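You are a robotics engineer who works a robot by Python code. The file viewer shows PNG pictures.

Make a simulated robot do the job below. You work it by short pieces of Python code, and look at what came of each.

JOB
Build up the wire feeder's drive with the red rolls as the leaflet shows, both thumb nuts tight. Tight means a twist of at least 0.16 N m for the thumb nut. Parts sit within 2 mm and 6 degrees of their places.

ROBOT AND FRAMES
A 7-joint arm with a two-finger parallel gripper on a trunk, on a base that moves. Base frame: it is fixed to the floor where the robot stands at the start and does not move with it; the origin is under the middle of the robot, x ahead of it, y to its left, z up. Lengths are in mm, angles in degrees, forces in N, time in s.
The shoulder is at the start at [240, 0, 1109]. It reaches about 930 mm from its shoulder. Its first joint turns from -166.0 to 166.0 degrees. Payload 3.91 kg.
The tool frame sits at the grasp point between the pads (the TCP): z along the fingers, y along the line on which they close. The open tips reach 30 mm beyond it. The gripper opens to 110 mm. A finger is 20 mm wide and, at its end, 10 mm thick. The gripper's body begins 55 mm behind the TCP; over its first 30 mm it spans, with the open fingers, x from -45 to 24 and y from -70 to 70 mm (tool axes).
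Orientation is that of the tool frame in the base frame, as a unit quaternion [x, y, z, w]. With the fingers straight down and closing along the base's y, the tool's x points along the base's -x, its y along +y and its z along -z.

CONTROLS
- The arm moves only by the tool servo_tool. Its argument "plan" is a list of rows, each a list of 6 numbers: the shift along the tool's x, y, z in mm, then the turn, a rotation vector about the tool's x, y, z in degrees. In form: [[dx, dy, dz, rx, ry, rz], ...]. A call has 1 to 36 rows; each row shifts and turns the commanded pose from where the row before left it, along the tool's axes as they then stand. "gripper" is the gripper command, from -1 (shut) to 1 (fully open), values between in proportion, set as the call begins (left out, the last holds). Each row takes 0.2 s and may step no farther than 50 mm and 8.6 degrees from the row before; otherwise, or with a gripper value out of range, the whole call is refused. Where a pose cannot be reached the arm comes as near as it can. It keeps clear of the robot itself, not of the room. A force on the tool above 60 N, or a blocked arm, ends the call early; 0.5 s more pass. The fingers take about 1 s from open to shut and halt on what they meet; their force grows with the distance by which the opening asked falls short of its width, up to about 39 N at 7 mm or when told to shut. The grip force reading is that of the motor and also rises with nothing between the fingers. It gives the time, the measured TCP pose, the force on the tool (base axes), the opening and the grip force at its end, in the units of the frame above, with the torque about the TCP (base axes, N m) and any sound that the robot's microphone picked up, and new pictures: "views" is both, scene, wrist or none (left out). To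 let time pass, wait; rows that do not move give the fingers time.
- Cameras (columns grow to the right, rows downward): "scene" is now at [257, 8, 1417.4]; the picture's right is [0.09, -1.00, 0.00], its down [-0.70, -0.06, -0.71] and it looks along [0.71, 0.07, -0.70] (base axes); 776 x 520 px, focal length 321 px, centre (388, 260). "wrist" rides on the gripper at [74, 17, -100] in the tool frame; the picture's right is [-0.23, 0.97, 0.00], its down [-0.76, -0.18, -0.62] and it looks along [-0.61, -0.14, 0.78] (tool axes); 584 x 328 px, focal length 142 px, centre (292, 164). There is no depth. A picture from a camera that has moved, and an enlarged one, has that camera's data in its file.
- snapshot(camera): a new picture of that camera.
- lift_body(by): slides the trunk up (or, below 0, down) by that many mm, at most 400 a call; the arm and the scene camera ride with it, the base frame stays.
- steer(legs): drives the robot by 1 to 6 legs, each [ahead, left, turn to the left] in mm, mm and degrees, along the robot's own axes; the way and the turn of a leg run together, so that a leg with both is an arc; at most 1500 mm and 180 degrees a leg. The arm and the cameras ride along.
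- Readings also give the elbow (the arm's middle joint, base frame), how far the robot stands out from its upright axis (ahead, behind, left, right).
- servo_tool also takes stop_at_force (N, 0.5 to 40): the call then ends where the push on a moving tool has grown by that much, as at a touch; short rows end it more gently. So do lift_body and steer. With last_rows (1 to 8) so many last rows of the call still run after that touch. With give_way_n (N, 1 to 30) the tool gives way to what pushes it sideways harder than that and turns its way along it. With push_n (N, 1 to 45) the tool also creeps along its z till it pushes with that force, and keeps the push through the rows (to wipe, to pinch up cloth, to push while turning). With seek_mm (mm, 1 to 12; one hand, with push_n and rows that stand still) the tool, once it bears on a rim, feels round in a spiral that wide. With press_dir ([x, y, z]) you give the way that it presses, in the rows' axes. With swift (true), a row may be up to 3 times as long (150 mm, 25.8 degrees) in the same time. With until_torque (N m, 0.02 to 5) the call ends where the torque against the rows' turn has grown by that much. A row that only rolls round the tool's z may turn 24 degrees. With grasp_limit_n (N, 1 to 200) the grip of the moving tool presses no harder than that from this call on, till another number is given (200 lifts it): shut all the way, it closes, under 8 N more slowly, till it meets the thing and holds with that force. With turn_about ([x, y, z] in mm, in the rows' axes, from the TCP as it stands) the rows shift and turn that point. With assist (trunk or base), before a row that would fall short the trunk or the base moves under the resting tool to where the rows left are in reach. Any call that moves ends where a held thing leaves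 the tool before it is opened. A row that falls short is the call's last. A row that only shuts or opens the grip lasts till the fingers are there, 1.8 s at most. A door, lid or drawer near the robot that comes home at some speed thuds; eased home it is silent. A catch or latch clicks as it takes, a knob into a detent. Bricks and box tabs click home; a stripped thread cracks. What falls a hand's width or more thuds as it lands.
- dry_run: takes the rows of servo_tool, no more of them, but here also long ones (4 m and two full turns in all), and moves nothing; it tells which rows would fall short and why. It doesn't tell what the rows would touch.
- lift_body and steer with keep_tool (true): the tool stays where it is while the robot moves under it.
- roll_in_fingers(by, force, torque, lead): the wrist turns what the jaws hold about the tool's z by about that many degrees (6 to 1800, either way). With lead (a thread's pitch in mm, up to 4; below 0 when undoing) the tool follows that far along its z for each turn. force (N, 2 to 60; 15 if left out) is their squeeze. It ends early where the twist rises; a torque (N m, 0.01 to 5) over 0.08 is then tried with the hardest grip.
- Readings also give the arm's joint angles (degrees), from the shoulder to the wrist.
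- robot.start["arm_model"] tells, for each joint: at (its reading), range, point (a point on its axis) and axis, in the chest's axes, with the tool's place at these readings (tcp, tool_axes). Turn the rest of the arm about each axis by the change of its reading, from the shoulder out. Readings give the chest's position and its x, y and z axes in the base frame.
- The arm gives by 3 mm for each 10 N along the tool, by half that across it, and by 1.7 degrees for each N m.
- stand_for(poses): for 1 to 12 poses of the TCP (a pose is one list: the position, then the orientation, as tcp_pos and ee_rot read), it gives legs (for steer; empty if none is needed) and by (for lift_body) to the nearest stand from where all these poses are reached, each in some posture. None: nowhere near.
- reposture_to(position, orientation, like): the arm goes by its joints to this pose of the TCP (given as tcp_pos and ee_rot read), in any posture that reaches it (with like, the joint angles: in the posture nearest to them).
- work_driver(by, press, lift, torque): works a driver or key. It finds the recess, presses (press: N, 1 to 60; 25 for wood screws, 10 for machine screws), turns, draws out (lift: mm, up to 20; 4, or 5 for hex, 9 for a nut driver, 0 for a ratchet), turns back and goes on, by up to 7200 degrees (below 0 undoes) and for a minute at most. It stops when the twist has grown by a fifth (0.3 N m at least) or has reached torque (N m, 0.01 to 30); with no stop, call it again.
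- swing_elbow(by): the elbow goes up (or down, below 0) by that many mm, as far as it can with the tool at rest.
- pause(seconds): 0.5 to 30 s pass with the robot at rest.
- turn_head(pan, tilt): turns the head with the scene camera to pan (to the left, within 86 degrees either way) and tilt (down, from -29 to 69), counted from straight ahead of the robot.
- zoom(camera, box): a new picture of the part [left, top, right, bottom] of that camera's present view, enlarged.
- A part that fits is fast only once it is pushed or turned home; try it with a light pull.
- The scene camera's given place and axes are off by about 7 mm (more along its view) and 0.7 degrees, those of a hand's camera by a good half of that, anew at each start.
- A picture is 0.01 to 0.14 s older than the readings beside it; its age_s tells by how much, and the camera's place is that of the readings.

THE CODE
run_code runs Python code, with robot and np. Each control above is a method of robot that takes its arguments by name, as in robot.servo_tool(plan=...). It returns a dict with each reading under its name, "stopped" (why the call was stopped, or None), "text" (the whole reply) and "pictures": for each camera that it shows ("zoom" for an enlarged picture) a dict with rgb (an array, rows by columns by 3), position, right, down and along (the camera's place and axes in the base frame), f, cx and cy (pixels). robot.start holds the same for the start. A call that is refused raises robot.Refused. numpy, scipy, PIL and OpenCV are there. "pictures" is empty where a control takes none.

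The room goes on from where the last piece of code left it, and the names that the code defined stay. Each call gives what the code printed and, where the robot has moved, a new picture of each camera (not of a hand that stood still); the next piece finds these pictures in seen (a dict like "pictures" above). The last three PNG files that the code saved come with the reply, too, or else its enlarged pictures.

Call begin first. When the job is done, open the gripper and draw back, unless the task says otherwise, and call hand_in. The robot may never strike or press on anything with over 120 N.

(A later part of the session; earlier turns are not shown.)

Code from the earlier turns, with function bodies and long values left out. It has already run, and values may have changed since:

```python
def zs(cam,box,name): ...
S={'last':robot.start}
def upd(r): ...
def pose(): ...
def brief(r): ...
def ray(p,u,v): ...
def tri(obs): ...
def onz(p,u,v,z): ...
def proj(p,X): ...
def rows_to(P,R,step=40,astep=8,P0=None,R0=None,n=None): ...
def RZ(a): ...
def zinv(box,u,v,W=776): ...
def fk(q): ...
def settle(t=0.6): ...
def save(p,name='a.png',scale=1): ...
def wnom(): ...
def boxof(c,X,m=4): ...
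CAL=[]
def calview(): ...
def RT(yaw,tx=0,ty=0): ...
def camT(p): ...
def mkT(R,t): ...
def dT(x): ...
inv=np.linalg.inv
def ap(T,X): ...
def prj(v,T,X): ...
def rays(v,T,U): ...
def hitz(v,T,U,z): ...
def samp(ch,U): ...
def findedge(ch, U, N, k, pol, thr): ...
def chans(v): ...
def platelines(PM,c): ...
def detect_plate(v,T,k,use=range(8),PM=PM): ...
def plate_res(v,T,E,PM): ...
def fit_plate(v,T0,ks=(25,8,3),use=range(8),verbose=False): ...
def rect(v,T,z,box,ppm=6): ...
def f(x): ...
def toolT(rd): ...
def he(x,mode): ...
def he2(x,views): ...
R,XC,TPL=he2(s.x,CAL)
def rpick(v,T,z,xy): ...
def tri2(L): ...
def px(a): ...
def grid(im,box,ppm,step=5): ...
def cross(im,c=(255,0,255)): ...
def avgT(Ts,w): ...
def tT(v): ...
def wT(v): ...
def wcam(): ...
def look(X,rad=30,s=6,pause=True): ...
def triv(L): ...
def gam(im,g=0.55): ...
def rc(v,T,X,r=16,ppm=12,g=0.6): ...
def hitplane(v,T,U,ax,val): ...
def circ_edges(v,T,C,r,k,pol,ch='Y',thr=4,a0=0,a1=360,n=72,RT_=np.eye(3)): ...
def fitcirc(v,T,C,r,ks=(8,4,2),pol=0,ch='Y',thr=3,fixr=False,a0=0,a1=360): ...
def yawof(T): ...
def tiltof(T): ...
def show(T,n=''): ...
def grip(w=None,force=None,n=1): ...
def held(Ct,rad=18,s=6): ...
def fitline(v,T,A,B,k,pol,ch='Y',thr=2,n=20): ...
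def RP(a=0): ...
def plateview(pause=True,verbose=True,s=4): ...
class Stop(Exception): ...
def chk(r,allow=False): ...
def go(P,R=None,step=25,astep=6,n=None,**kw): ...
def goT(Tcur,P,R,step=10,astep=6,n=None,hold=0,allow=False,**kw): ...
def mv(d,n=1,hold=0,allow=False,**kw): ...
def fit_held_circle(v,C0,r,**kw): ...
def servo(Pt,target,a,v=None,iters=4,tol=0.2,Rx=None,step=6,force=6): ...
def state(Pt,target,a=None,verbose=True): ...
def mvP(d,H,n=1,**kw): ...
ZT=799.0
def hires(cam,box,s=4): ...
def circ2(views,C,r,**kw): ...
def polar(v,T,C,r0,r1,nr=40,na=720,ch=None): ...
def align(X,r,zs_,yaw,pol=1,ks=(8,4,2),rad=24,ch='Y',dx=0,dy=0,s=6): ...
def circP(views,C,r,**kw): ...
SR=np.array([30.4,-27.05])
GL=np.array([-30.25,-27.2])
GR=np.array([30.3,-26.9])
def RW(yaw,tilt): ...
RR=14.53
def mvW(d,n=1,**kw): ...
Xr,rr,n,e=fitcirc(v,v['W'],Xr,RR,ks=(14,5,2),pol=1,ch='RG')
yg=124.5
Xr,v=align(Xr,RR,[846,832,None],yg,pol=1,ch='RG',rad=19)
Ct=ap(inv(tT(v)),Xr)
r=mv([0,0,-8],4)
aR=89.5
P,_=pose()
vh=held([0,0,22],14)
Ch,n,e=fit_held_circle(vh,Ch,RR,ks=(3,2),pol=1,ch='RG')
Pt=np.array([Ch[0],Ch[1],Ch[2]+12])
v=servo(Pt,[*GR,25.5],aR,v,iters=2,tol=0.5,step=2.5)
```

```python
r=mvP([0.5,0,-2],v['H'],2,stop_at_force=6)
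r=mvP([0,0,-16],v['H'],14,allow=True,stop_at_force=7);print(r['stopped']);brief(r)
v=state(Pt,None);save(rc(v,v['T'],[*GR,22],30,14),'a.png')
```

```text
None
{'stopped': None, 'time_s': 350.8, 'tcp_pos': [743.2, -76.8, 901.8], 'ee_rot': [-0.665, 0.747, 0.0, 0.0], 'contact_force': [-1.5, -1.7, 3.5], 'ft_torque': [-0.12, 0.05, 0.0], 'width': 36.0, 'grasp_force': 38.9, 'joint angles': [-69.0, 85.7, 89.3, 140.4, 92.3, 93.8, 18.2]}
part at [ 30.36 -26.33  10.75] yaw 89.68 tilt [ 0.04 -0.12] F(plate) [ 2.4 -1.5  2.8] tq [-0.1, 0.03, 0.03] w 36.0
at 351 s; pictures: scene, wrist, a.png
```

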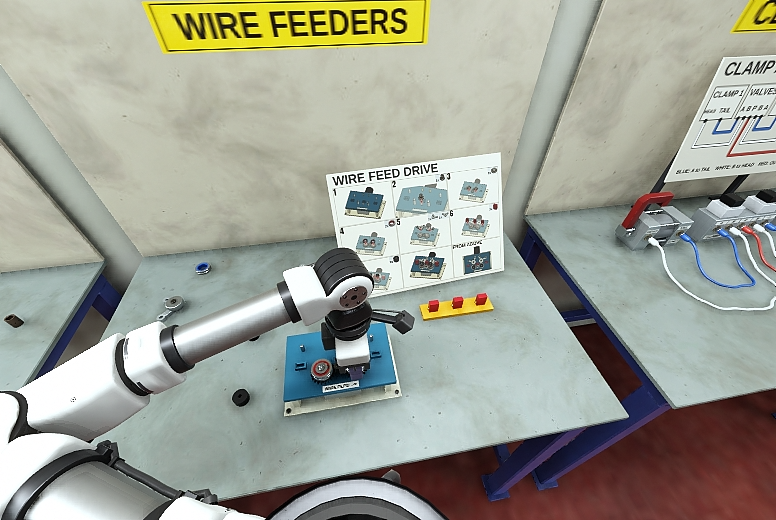

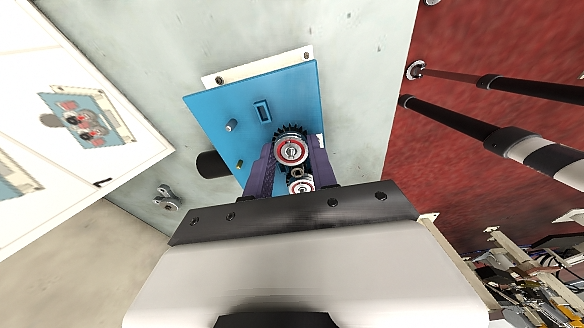

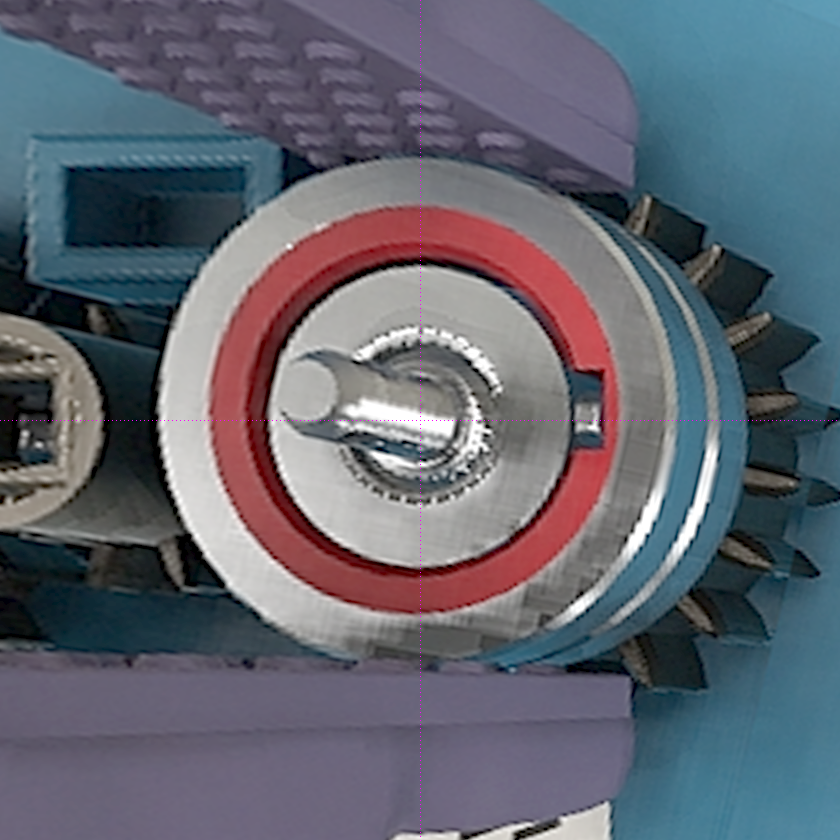

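```python
r=mvP([0.3,-0.3,-2],v['H'],4,allow=True,stop_at_force=5);print(r['stopped']);brief(r)
v=state(Pt,None)
grip(45);settle(0.5)
mv([0,0,-55],10,stop_at_force=6)
grip(80)
va=plateview();CAL.append(va)
go(ap(TPL,[0,-10,95]),RZ(-6))
vb=plateview();CAL.append(vb)
for s_ in(GL,GR): print(circP([va,vb],[*s_,22],RR,ks=(6,3,2),pol=1,ch='RG'))
save(gam(rect(vb,vb['T'],22,[-60,-55,60,0],10),.7),'a.png')
```

```text
stopped in row 3: the force on the tool changed by as much as was asked; the commanded pose now lies on the row's line, as far along as the tool got
{'stopped': "stopped in row 3: the force on the tool changed by as much as was asked; the commanded pose now lies on the row's line, as far along as the tool got", 'time_s': 352.6, 'tcp_pos': [743.2, -77.0, 901.7], 'ee_rot': [-0.665, 0.746, 0.0, 0.003], 'contact_force': [0.2, -0.3, 1.0], 'ft_torque': [0.01, -0.01, 0.0], 'width': 36.0, 'grasp_force': 38.5, 'joint angles': [-68.8, 85.8, 89.3, 140.4, 92.3, 93.9, 17.9]}
part at [ 30.44 -26.29  10.77] yaw 89.73 tilt [-0.22 -0.15] F(plate) [-0.1  0.1  0.4] tq [0.01, -0.02, 0.0] w 36.0
[32, 29, 25, 56, 6, 6, 18, 18] med res 0.08
hand in plate [ 29.28 -25.68  95.54] yaw 179.43 tilt [-0.29  0.14]
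  vs readings [0.18 0.93 0.11]
[26, 35, 26, 45, 6, 6, 18, 18] med res 0.11
hand in plate [  0.71 -10.47  96.16] yaw 90.25 tilt [ 0.04 -0.06]
  vs readings [ 0.12 -0.27  0.17]
(array([-30.32, -27.75,  21.77]), array([14.484, 14.599]), array([0.02, 0.02]), [(72, 0.017), (72, 0.013)])
(array([ 29.89, -26.36,  21.72]), array([14.561, 14.532]), array([0.01, 0.01]), [(72, 0.014), (72, 0.021)])
at 363 s; pictures: scene, wrist, a.png
```

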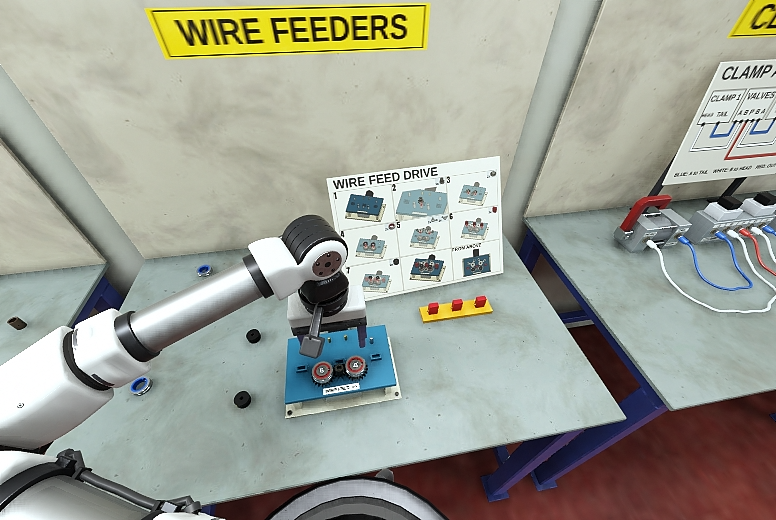

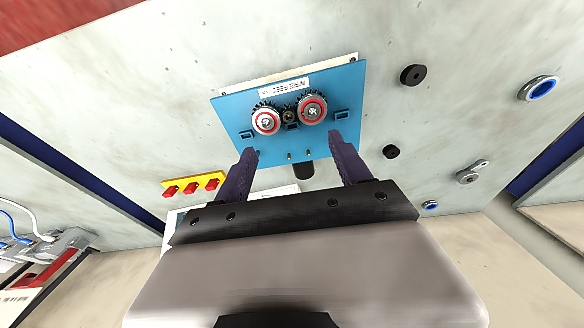

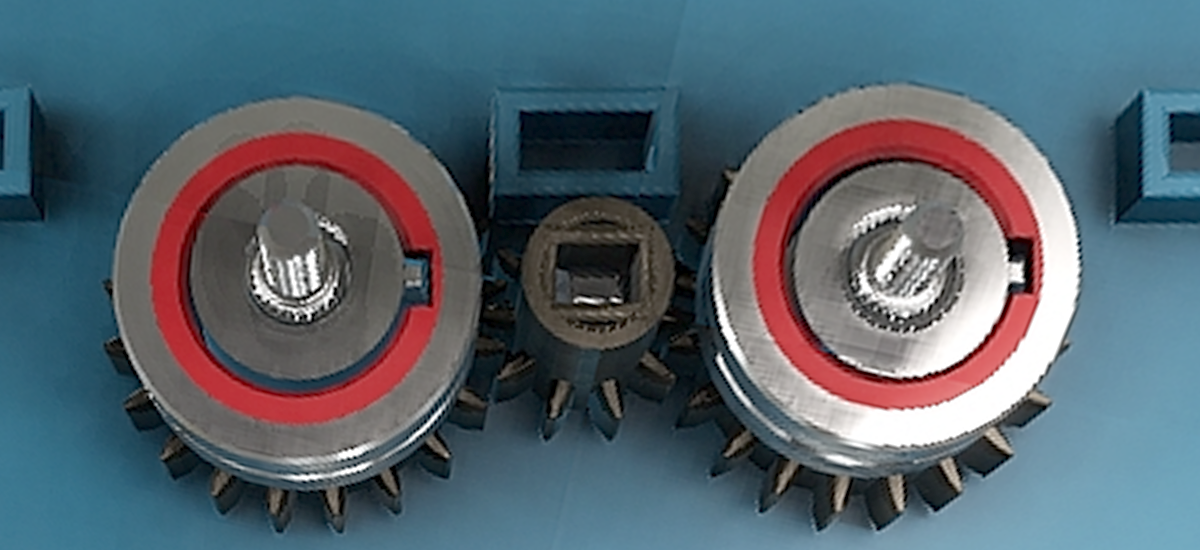

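```python
Xa=np.array([1066,5,815.])
go([880,80,970],RZ(20),gripper=60/55-1)
go([1060,70,900],RZ(70),step=20,stop_at_force=5);v2=look(Xa,42,4);brief(S['last'])
go([1075,25,890],RZ(8),step=15,stop_at_force=5);v1=look(Xa,42,4);brief(S['last'])
save(v1,'a.png');save(v2,'b.png')
```

```text
{'stopped': None, 'time_s': 373.3, 'tcp_pos': [1062.5, 69.1, 901.3], 'ee_rot': [-0.573, 0.82, -0.002, -0.002], 'contact_force': [-0.2, 0.8, 0.8], 'ft_torque': [-0.02, 0.02, 0.01], 'width': 59.9, 'grasp_force': 0.1, 'joint angles': [-50.6, 88.0, 88.6, 68.5, 92.1, 90.6, 85.0]}
{'stopped': None, 'time_s': 376.6, 'tcp_pos': [1074.2, 25.6, 889.8], 'ee_rot': [-0.073, 0.997, 0.001, 0.0], 'contact_force': [0.2, 0.0, -0.4], 'ft_torque': [0.04, 0.0, -0.01], 'width': 59.9, 'grasp_force': 0.1, 'joint angles': [-45.4, 88.0, 90.3, 66.4, 91.8, 89.0, 143.6]}
at 377 s; pictures: scene, wrist, a.png, b.png
```

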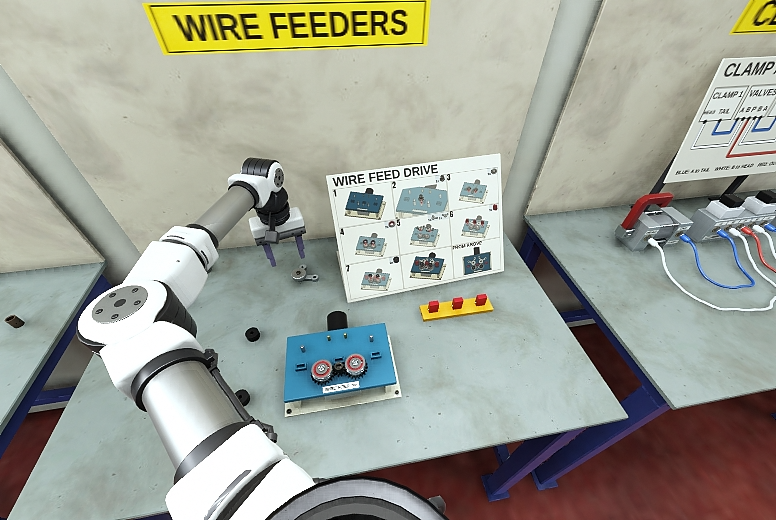

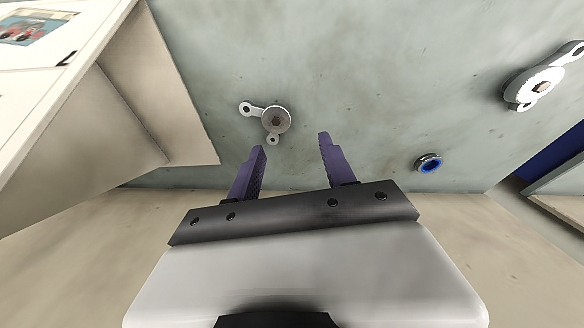

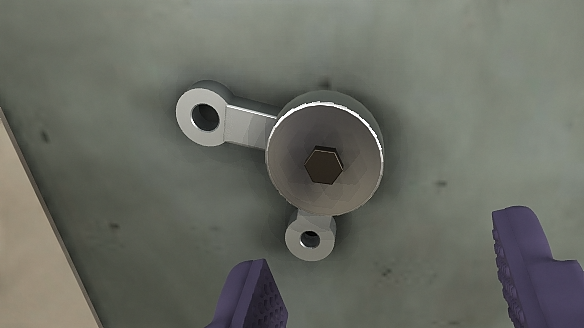

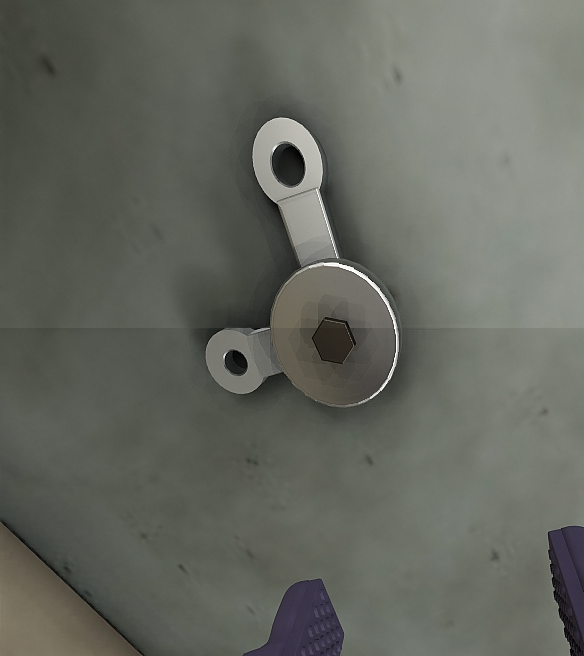

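```python
for n,a,b in(('big',(205,117),(288,164)),('small',(310,239),(235,362)),('hex',(323,167),(333,341)),('roller',(323,161),(335,334))):
    print(n,triv([(v1,a),(v2,b)]))
Xb=triv([(v1,(205,117)),(v2,(288,164))])[0];Xs=triv([(v1,(310,239)),(v2,(235,362))])[0];Xa=triv([(v1,(323,161)),(v2,(335,334))])[0]
rb=circ2([v1,v2],Xb,4.3,ks=(4,2),pol=-1);print(rb)
rs=circ2([v1,v2],Xs,3.3,ks=(4,2),pol=-1);print(rs)
print(circ2([v1,v2],rb[0],8.5,ks=(4,2),pol=1));print(circ2([v1,v2],rs[0],8,ks=(4,2),pol=1))
ra=circ2([v1,v2],Xa,17.5,ks=(4,2),pol=0);print(ra)
w=seen['wrist'];print('leaflet',hitz(w,v1['W'],[[220,164],[170,163],[147,2]],ZT))
for n,C,r,ids in (('pvL',[-66.15,26.9,18],1.8,(8,3,10,9,11)),('pvR',[66.15,26.9,18],1.8,(8,10,4,9,11)),('brL',[-16.3,43,14],1.3,(8,10,4,9,11)),('brR',[16.3,43,14],1.3,(8,10,4,9,11))):
    try: print(n,circP([CAL[i] for i in ids],C,r,ks=(2,1.5),pol=1,ch='R'))
    except Exception as ex: print(n,ex)
save(np.hstack([rc(v,v['W'],[Xa[0]+10,Xa[1]-12,rb[0][2]],42,7) for v in(v1,v2)]),'a.png')
```

```text
big (array([1045.53177824,  -28.5780669 ,  806.75655369]), array([0.06, 0.06]))
small (array([1092.26371261,   -2.42866052,  805.97438249]), array([0.1, 0.1]))
hex (array([1058.22469881,    9.14230872,  824.05282109]), array([0.11, 0.11]))
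roller (array([1058.01730538,    8.49753285,  818.99614929]), array([0.21, 0.21]))
(array([1045.47,  -28.11,  807.7 ]), array([4.292, 4.385]), array([0.08, 0.08]), [(72, 0.03), (70, 0.051)])
(array([1091.51,   -1.97,  807.69]), array([3.471, 3.563]), array([0.11, 0.11]), [(72, 0.08), (72, 0.047)])
(array([1045.53,  -28.24,  808.05]), array([9.043, 9.086]), array([0.05, 0.05]), [(58, 0.015), (58, 0.011)])
(array([1091.55,   -2.15,  807.95]), array([9.065, 9.091]), array([0.12, 0.12]), [(62, 0.02), (55, 0.022)])
(array([1058.74,    9.23,  820.7 ]), array([17.841, 17.875]), array([0.15, 0.15]), [(68, 0.11), (66, 0.093)])
leaflet [[1135.58148233 -102.74194189  799.        ]
 [1126.34141691 -187.80447827  799.        ]
 [ 946.61774775  -94.64284427  799.        ]]
pvL (array([-66.23,  26.78,  17.11]), array([2.511, 2.549, 1.996, 2.477, 2.498]), array([0.08, 0.09, 0.15, 0.08, 0.09]), [(72, 0.058), (72, 0.038), (58, 0.09), (72, 0.083), (60, 0.086)])
pvR (array([66.49, 26.61, 16.59]), array([2.165, 2.137, 2.58 , 2.116, 2.122]), array([0.12, 0.02, 0.36, 0.12, 0.1 ]), [(59, 0.045), (64, 0.049), (72, 0.074), (63, 0.052), (59, 0.053)])
brL (array([-16.35,  42.83,  13.01]), array([1.809, 1.667, 1.81 , 1.751, 1.653]), array([0.06, 0.11, 0.1 , 0.04, 0.08]), [(72, 0.087), (72, 0.074), (72, 0.031), (72, 0.075), (72, 0.076)])
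brR (array([16.29, 42.78, 13.14]), array([1.759, 1.668, 1.753, 1.688, 1.655]), array([0.08, 0.07, 0.13, 0.05, 0.08]), [(72, 0.084), (66, 0.094), (72, 0.063), (72, 0.073), (72, 0.056)])
at 377 s; pictures: a.png
```

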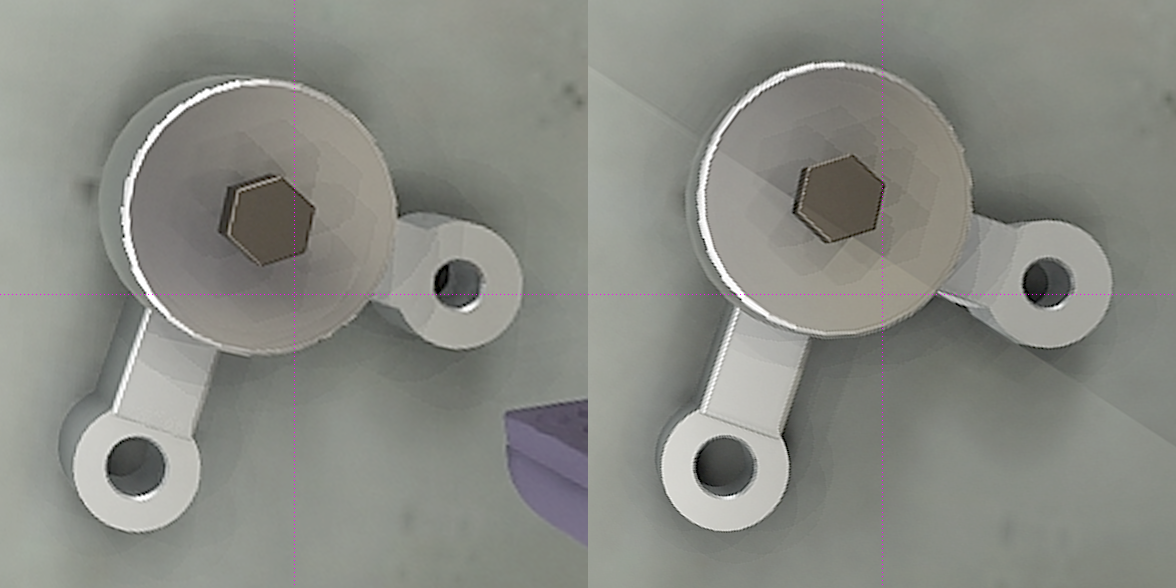

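```python
Xb=np.array([1045.53,-28.24,808.]);Xs=np.array([1091.55,-2.15,808.]);Xa=np.array([1058.7,9.2,821.])
yg=-18
print(robot.dry_run(plan=rows_to([Xa[0],Xa[1],840],RZ(yg)))['text'])
go([Xa[0],Xa[1],866],RZ(yg),step=8,astep=4,gripper=46/55-1,stop_at_force=4);print(S['last']['text'])
def eyes(v,T,B,Sm,ks=(8,4,2)):
    b=fitcirc(v,T,B,9.05,ks=ks,pol=1);s=fitcirc(v,T,Sm,9.05,ks=ks,pol=1);d=b[0]-s[0]
    print('big',np.round(b[0],2),round(b[1],2),b[2],'small',np.round(s[0],2),round(s[1],2),s[2],'dist',round(np.linalg.norm(d),2),'ang',round(np.degrees(np.arctan2(d[1],d[0])),2))
    return b[0],s[0]
v=look([1066,-8,810],42,6);B,Sm=eyes(v,v['W'],Xb,Xs);save(v,'a.png')
```

```text
every row is in reach
time_s: 378.4
tcp_pos: [1059.5, 9.7, 863.7]
ee_rot: [0.159, 0.987, 0.001, 0.001]
contact_force: [-0.1, -0.2, 0.2]
ft_torque: [0.02, -0.01, -0.01]
width: 46.0
grasp_force: 0.0
joint angles: [-46.7, 85.5, 91.1, 71.4, 94.1, 87.5, 166.3]
elbow: [732.2, 170.3, 1090.2]
joints allow a turn about the tool's z of: [0.0, -340.0]
trunk travel left (down, up): [-629.0, 54.0]
robot x, y, heading: [194.8, -0.7, -7.3]
stands out: [901.0, 340.0, 340.0, 340.0]
chest position: [337.0, -19.3, 1116.9]
chest axes: [[0.9923, -0.1239, 0.0], [0.1239, 0.9923, 0.0], [0.0, 0.0, 1.0]]
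head pan, tilt: [-10.1, 45.0]
big [1046.73  -28.96  808.  ] 9.04 40 small [1092.78   -2.8   808.  ] 9.05 55 dist 52.95 ang -150.4
at 379 s; pictures: scene, wrist, a.png
```

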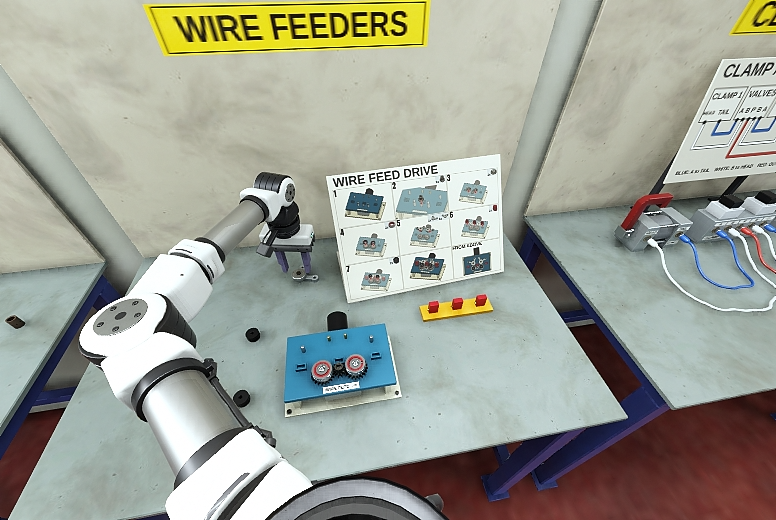

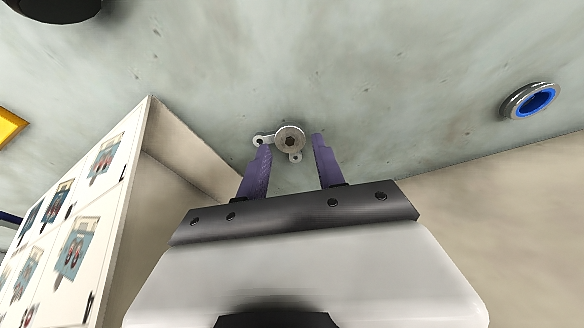

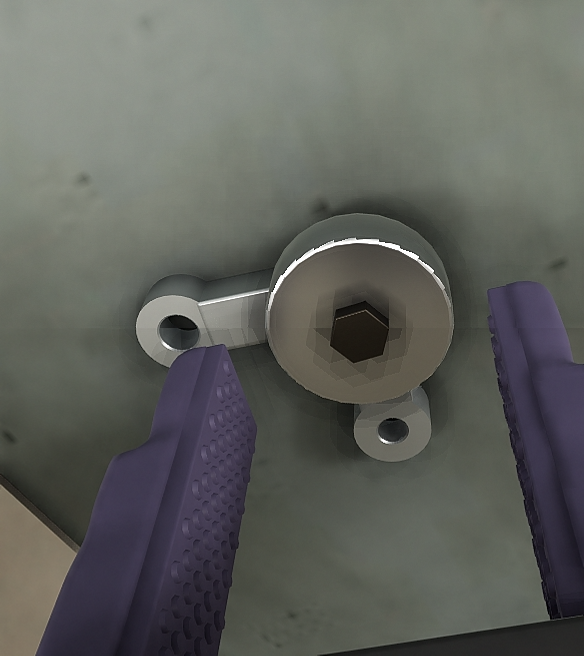

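```python
Xa2=Xa+((B-Xb)+(Sm-Xs))/2
r=goT(tT(v),[Xa2[0],Xa2[1],840.3],RZ(yg),step=3,stop_at_force=3,allow=True);print(r['stopped'])
v=held([-10,-12,28],36);brief(S['last'])
Ti=inv(tT(v));Ct=ap(Ti,Xa2);print(Ct)
print(fit_held_circle(v,Ct,17.86,ks=(8,4,2),pol=0))
Bt,St=eyes(v,XC,ap(Ti,B),ap(Ti,Sm));save(v,'a.png')
```

```text
None
{'stopped': None, 'time_s': 381.7, 'tcp_pos': [1058.3, 8.8, 839.7], 'ee_rot': [0.157, 0.988, 0.002, 0.002], 'contact_force': [-0.7, 0.5, -0.3], 'ft_torque': [-0.03, 0.01, 0.01], 'width': 46.0, 'grasp_force': 0.0, 'joint angles': [-46.4, 83.7, 92.5, 70.8, 95.3, 85.6, 166.3]}
[-0.94807237 -0.3319774  19.45013516]
(array([ 1.88,  0.39, 16.66]), 69, 0.081)
big [  0.07 -40.1   32.36] 9.08 38 small [-35.62  -0.85  32.54] 9.08 50 dist 53.05 ang -47.71
at 382 s; pictures: scene, wrist, a.png
```

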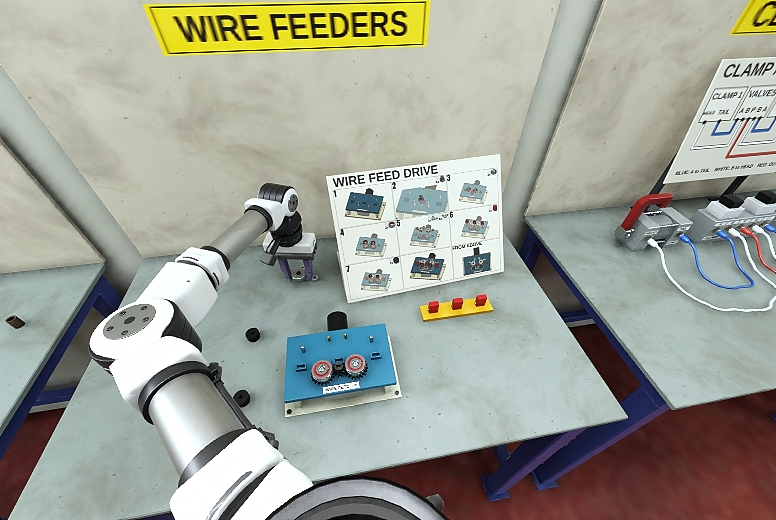

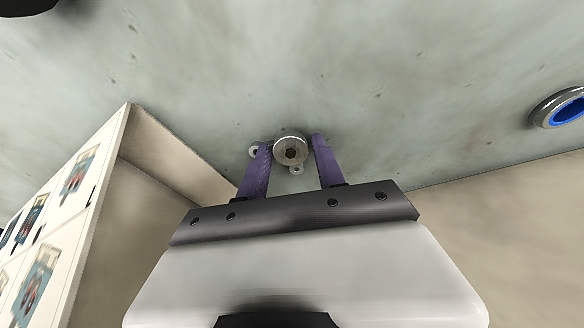

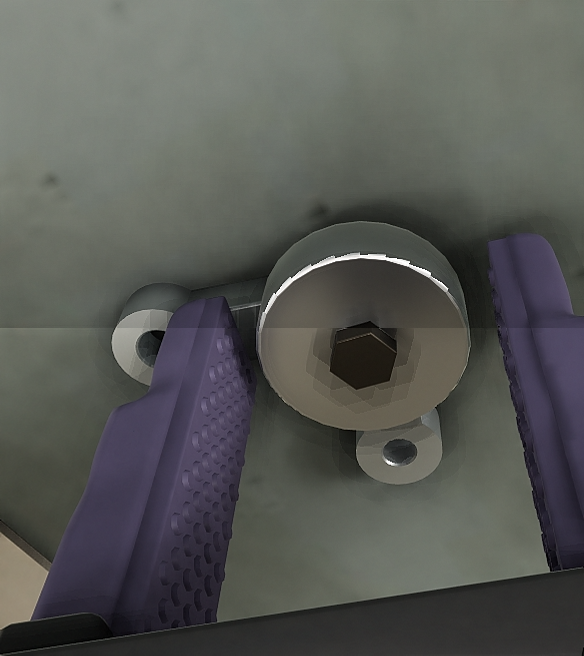

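```python
def eyes_held(v,B,Sm,ks=(6,3,2)):
    o=XC[:3,3]
    for i in range(2):
        z=(B[2]+Sm[2])/2;B=o+(B-o)*(z-o[2])/(B[2]-o[2]);Sm=o+(Sm-o)*(z-o[2])/(Sm[2]-o[2])
        B,Sm=eyes(v,XC,B,Sm,ks);k=52.5/np.linalg.norm(B-Sm);B=o+(B-o)*k;Sm=o+(Sm-o)*k;ks=(3,2)
    print('->',np.round(B,2),np.round(Sm,2));return B,Sm
Bt0,St0=eyes_held(v,Bt,St)
r=grip(None);brief(r)
r=mv([0,0,-8],4);brief(r)
v=held([-10,-12,28],36);Bt,St=eyes_held(v,Bt0,St0);save(v,'a.png')
```

```text
big [ 2.000e-02 -4.014e+01  3.245e+01] 9.09 38 small [-35.55  -0.84  32.45] 9.08 49 dist 53.01 ang -47.86
big [  0.78 -39.57  31.15] 9.0 38 small [-34.44  -0.65  31.15] 8.99 50 dist 52.5 ang -47.86
-> [  0.78 -39.57  31.16] [-34.45  -0.65  31.16]
{'stopped': None, 'time_s': 382.9, 'tcp_pos': [1058.5, 9.1, 839.9], 'ee_rot': [0.157, 0.988, -0.002, -0.001], 'contact_force': [0.3, 0.6, 0.4], 'ft_torque': [0.01, -0.01, 0.02], 'width': 35.8, 'grasp_force': 39.1, 'joint angles': [-46.3, 83.7, 92.3, 70.3, 94.9, 85.7, 166.7]}
{'stopped': None, 'time_s': 384.1, 'tcp_pos': [1058.6, 9.6, 848.3], 'ee_rot': [0.157, 0.988, -0.001, -0.002], 'contact_force': [-0.2, -0.2, -1.4], 'ft_torque': [0.01, -0.01, -0.03], 'width': 35.8, 'grasp_force': 38.6, 'joint angles': [-46.3, 84.3, 92.0, 70.5, 94.4, 86.4, 166.6]}
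big [  1.1  -39.16  31.16] 8.96 49 small [-34.41  -0.46  31.16] 9.0 49 dist 52.53 ang -47.46
big [  1.15 -39.13  31.08] 8.95 49 small [-34.34  -0.45  31.08] 9.0 49 dist 52.5 ang -47.46
-> [  1.15 -39.13  31.08] [-34.34  -0.45  31.08]
at 385 s; pictures: scene, wrist, a.png
```

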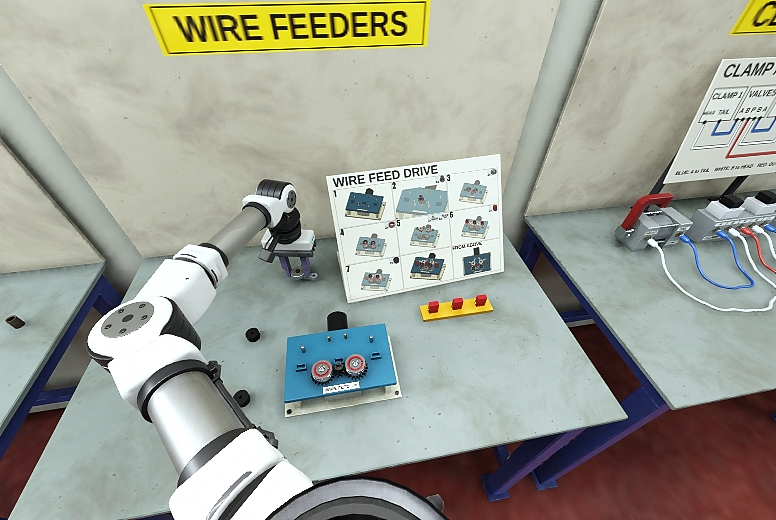

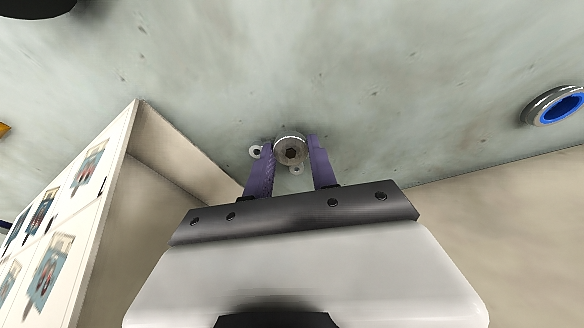

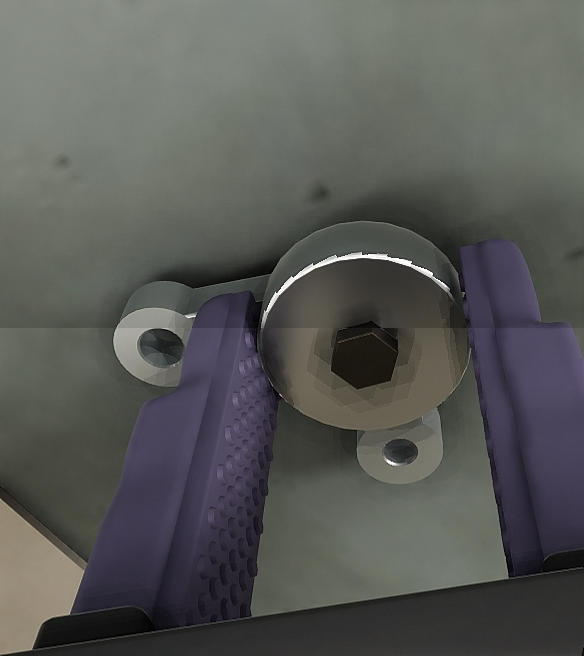

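```python
def armpose(Bt,St,PB,PS):
    d=Bt-St;e=np.array(PB)-PS
    a=(np.degrees(np.arctan2(e[1],e[0]))-270+np.degrees(np.arctan2(d[1],d[0]))+180)%360-180
    return (Bt+St)/2+[0,0,10],(np.array(PB)+PS)/2,a
PBR,PSR=np.array([66.35,26.78]),np.array([16.35,42.8])
Pt,M,aA=armpose(Bt,St,PBR,PSR);print(Pt,M,aA)
go([1050,40,900],RZ(-10),step=8,astep=3,stop_at_force=5)
go([1000,70,965],RZ(0),step=10,astep=3)
go([850,40,965],RZ(15),step=15,astep=3)
G=ap(TPL,np.array([*M,48])-RP(aA).apply(Pt))
go(G,RZ(aA-6.26),step=12,astep=3);brief(S['last'])
vh=held([-10,-12,28],36);Bt,St=eyes_held(vh,Bt,St,ks=(3,2));save(vh,'a.png')
v=plateview();CAL.append(v)
```

```text
[-16.59622535 -19.78650998  41.0805984 ] [41.35 34.79] 24.775394474475547
{'stopped': None, 'time_s': 395.1, 'tcp_pos': [782.4, -80.8, 952.9], 'ee_rot': [-0.164, 0.987, 0.001, 0.0], 'contact_force': [-0.1, -0.9, -1.3], 'ft_torque': [0.02, -0.01, -0.02], 'width': 35.8, 'grasp_force': 39.0, 'joint angles': [-65.5, 93.0, 82.4, 132.6, 82.5, 93.6, 86.5]}
big [  0.87 -39.01  31.08] 9.19 30 small [-34.41  -0.48  31.08] 8.98 54 dist 52.24 ang -47.53
big [  0.49 -39.32  31.74] 9.22 30 small [-34.97  -0.57  31.74] 9.02 54 dist 52.52 ang -47.53
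-> [  0.52 -39.29  31.69] [-34.93  -0.57  31.69]
[35, 35, 17, 56, 6, 6, 18, 18] med res 0.04
hand in plate [29.98 13.77 90.8 ] yaw 115.09 tilt [ 0.01 -0.11]
  vs readings [-0.24  0.31  0.63]
at 396 s; pictures: scene, wrist, a.png
```

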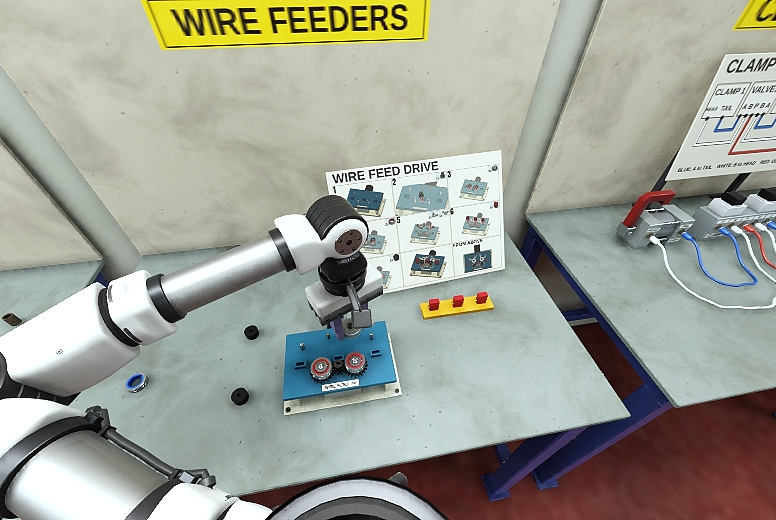

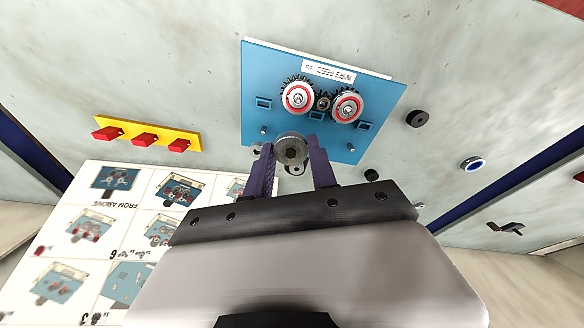

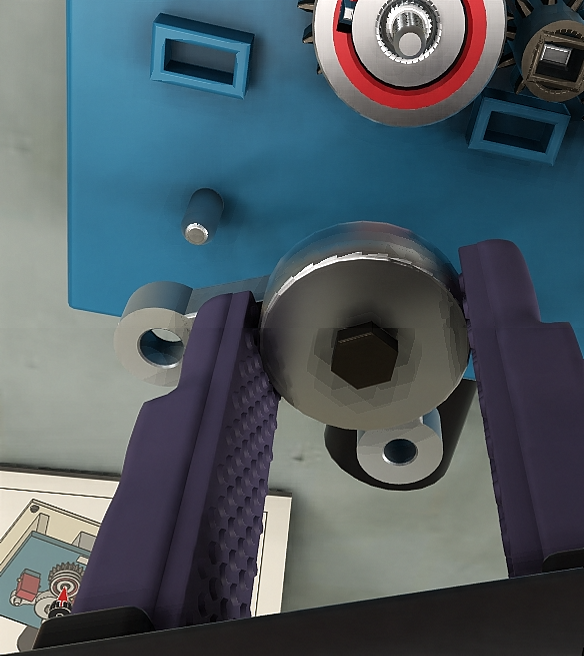

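```python
Bt,St=np.array([1.15,-39.13,31.08]),np.array([-34.34,-0.45,31.08])
v=servo(Pt,[*M,30],aA,v,iters=1,tol=0.7)
v=servo(Pt,[*M,20.5],aA,v,iters=2,tol=0.4,step=2.5)
print(np.round(ap(v['H'],Bt+[0,0,10]),2),np.round(ap(v['H'],St+[0,0,10]),2))
save(v,'a.png')
```

```text
err [-0.49  2.32 19.68] ang [-0.11 -0.01  0.32] n 191
err [ 1.06 -1.   -0.77] ang [-0.09 -0.   -0.16] n 190
err [ 1.06 -1.    8.73] ang [-0.09 -0.   -0.16] n 190
err [-0.2  -0.53  1.68] ang [-0.08  0.01 -0.16] n 192
err [0.39 0.68 0.61] ang [ 0.39 -0.08  0.34] n 192
[66.79 27.62 21.09] [16.7  43.33 21.13]
at 401 s; pictures: scene, wrist, a.png
```

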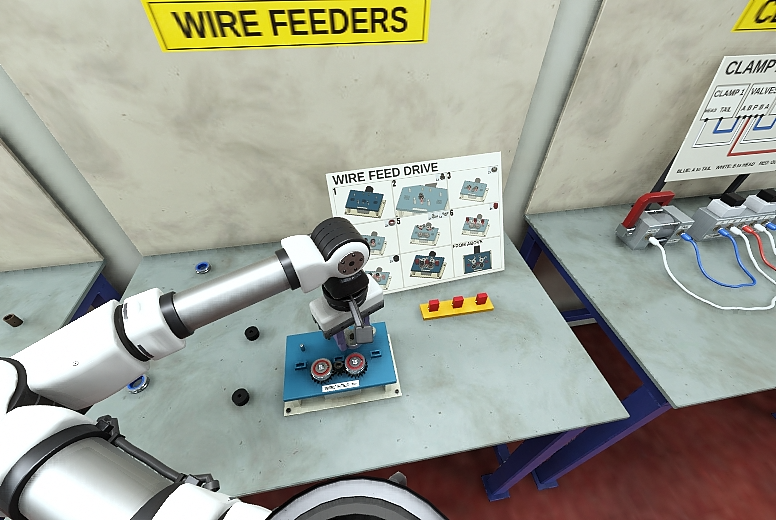

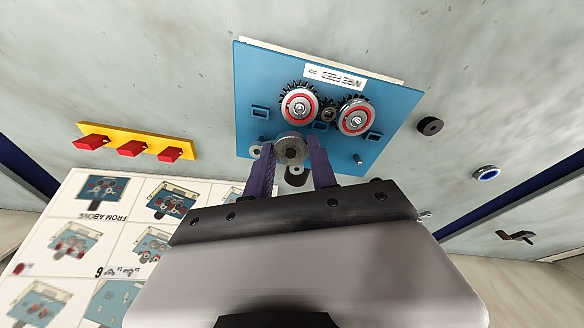

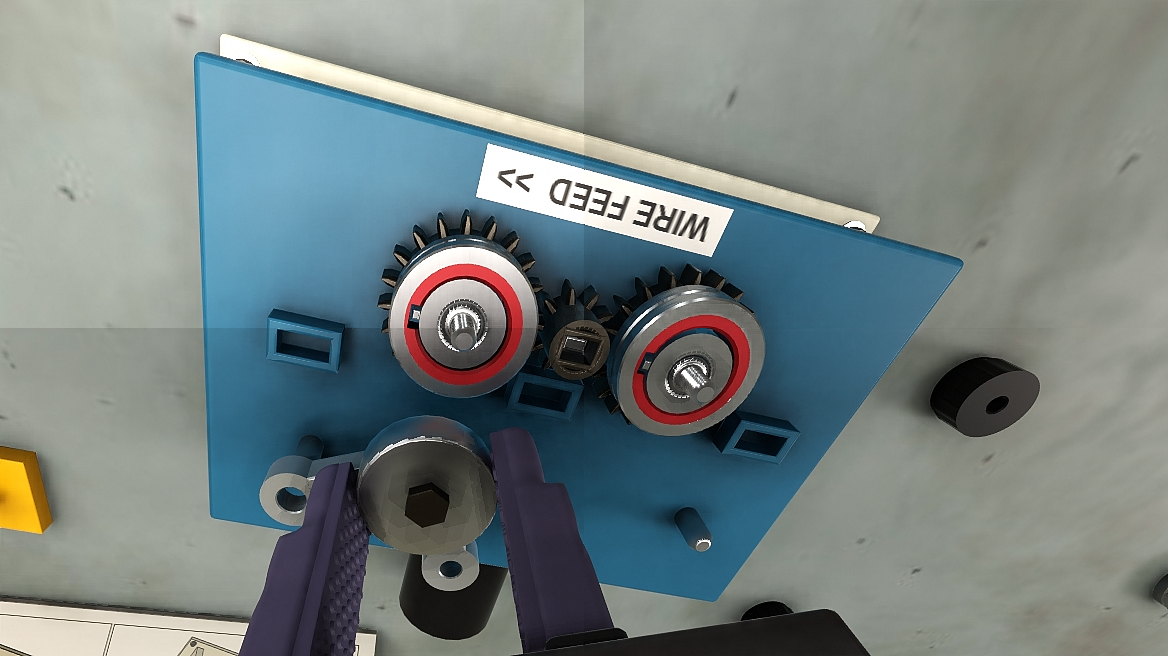

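```python
r=mvP([-0.3,-0.55,-2.5],v['H'],2,stop_at_force=5)
v=state(Pt,None);e=ap(v['H'],Pt)[:2]-M
r=mvP([-0.5*e[0],-0.5*e[1],-9],v['H'],9,allow=True,stop_at_force=5);print(r['stopped']);brief(r)
v=state(Pt,None);save(v,'a.png')
```

```text
part at [41.54 34.57 18.23] yaw 25.12 tilt [0.09 0.4 ] F(plate) [-0.  -0.4 -1. ] tq [0.0, 0.02, 0.0] w 35.8
None
{'stopped': None, 'time_s': 404.9, 'tcp_pos': [782.2, -81.0, 910.5], 'ee_rot': [-0.163, 0.987, -0.002, 0.001], 'contact_force': [0.2, 0.7, -1.8], 'ft_torque': [-0.01, -0.01, -0.04], 'width': 35.8, 'grasp_force': 39.3, 'joint angles': [-66.0, 89.3, 88.8, 133.9, 89.9, 91.1, 86.1]}
part at [41.55 34.85  8.38] yaw 25.11 tilt [0.07 0.38] F(plate) [ 0.1 -0.1 -0.8] tq [-0.01, 0.03, -0.03] w 35.8
at 406 s; pictures: scene, wrist, a.png
```

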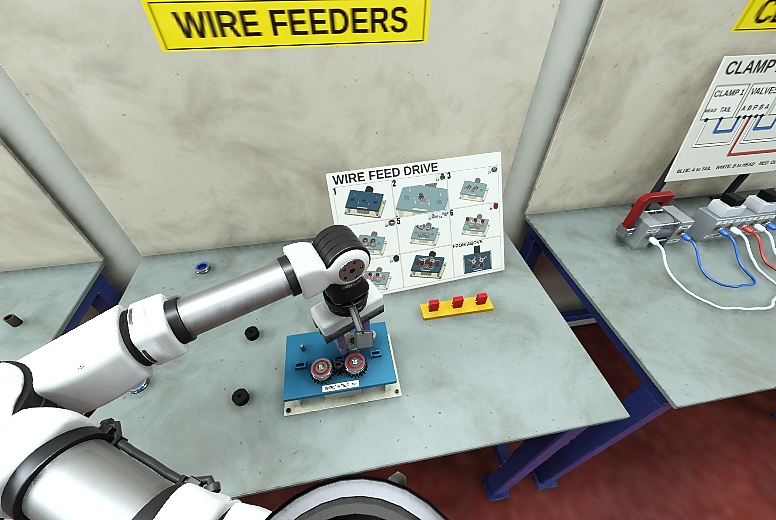

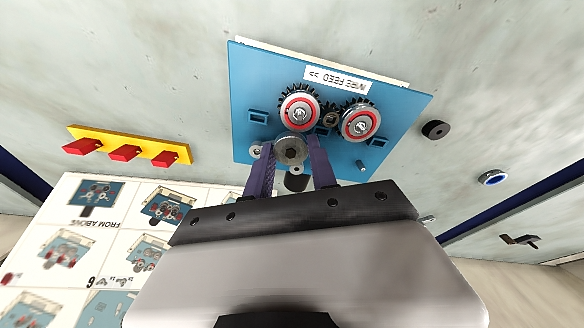

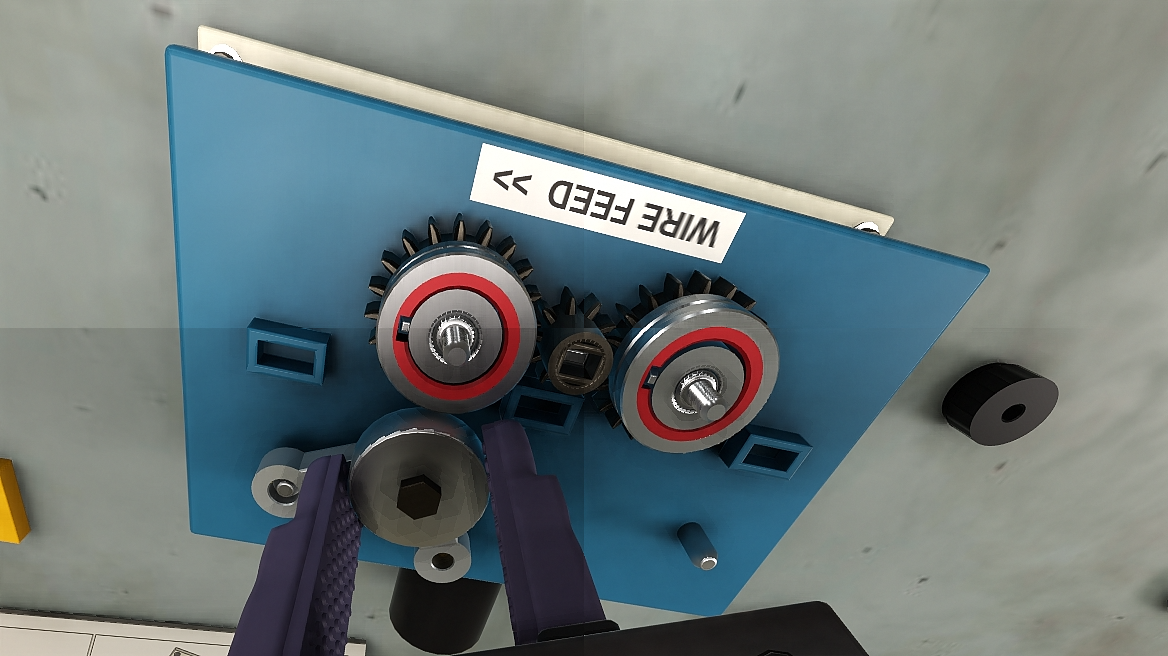

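```python
r=mvP([0,0,-11.5],v['H'],10,allow=True,stop_at_force=6);print(r['stopped']);brief(r)
v=state(Pt,None)
if ap(v['H'],Pt)[2]<0.9:
    grip(42);settle(0.5)
    mv([0,0,-55],10,stop_at_force=5)
    grip(70)
    v=plateview();CAL.append(v)
    eyes(v,v['T'],[*PBR,10],[*PSR,10])
save(gam(rect(v,v['T'],10,[-20,-55,90,60],8),.7),'a.png')
```

```text
stopped in row 10: the force on the tool changed by as much as was asked; the commanded pose now lies on the row's line, as far along as the tool got
{'stopped': "stopped in row 10: the force on the tool changed by as much as was asked; the commanded pose now lies on the row's line, as far along as the tool got", 'time_s': 408.2, 'tcp_pos': [780.4, -80.9, 902.8], 'ee_rot': [-0.163, 0.987, -0.002, 0.001], 'contact_force': [0.3, 0.1, -0.1], 'ft_torque': [0.03, 0.03, 0.02], 'width': 35.8, 'grasp_force': 38.6, 'joint angles': [-66.0, 88.9, 90.1, 133.9, 91.1, 90.5, 86.1]}
part at [41.55 34.68  0.11] yaw 25.12 tilt [0.06 0.41] F(plate) [-0.1 -0.   0.6] tq [0.03, 0.0, -0.01] w 35.8
[35, 35, 23, 53, 6, 6, 18, 18] med res 0.05
hand in plate [30.38 10.86 95.45] yaw 115.11 tilt [0.08 0.37]
  vs readings [0.5  0.83 0.01]
big [66.56 26.8  10.  ] 9.01 58 small [16.49 42.55 10.  ] 9.01 64 dist 52.48 ang -17.46
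at 414 s; pictures: scene, wrist, a.png
```

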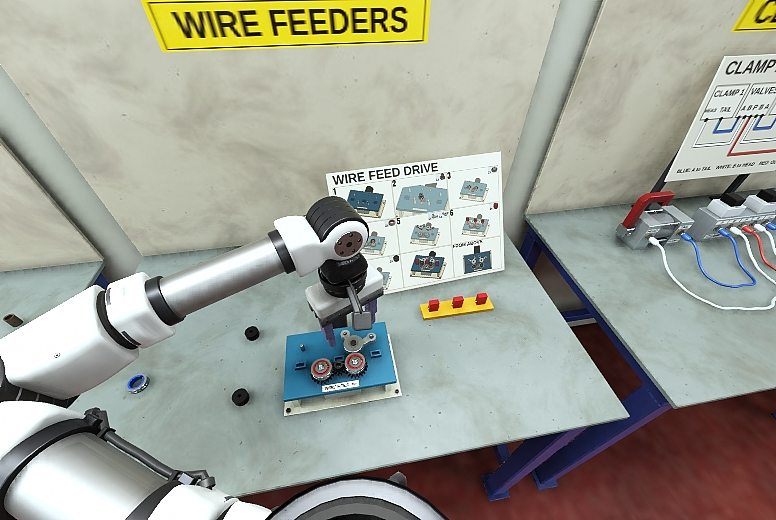

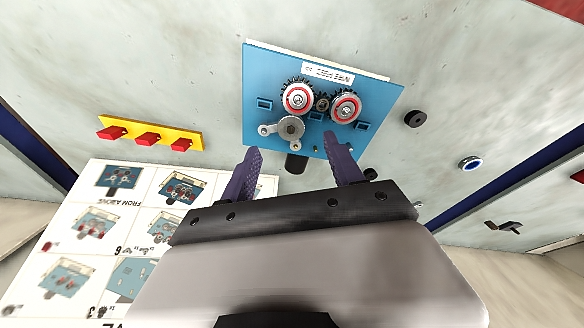

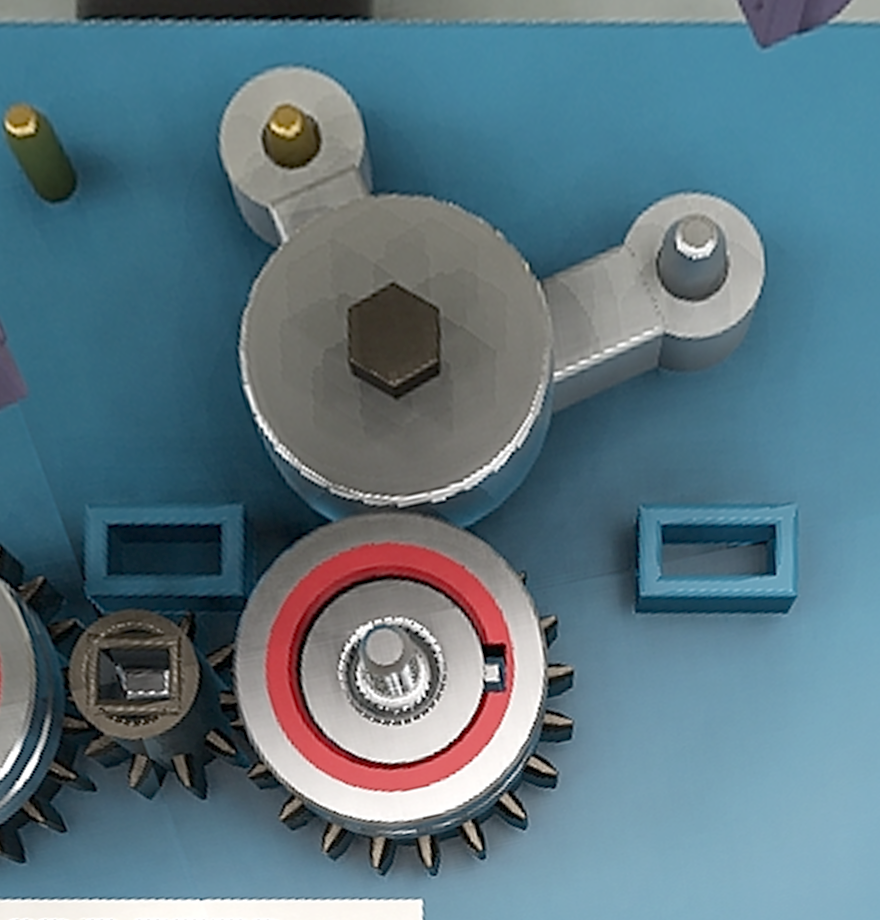

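```python
print(robot.dry_run(plan=rows_to([1052,298,840],RZ(55)))['text'])
go([880,100,970],RZ(40),gripper=60/55-1)
go([1030,275,890],RZ(55),step=20,stop_at_force=5);brief(S['last'])
v1=look([1045,305,812],50,4);save(v1,'a.png')
```

```text
every row is in reach
{'stopped': None, 'time_s': 426.7, 'tcp_pos': [1029.1, 279.4, 890.8], 'ee_rot': [-0.461, 0.887, 0.0, 0.0], 'contact_force': [-0.3, 0.8, -0.5], 'ft_torque': [-0.02, -0.02, -0.02], 'width': 60.1, 'grasp_force': 0.2, 'joint angles': [-62.5, 89.0, 89.5, 55.7, 91.1, 89.8, 124.9]}
at 427 s; pictures: scene, wrist, a.png
```

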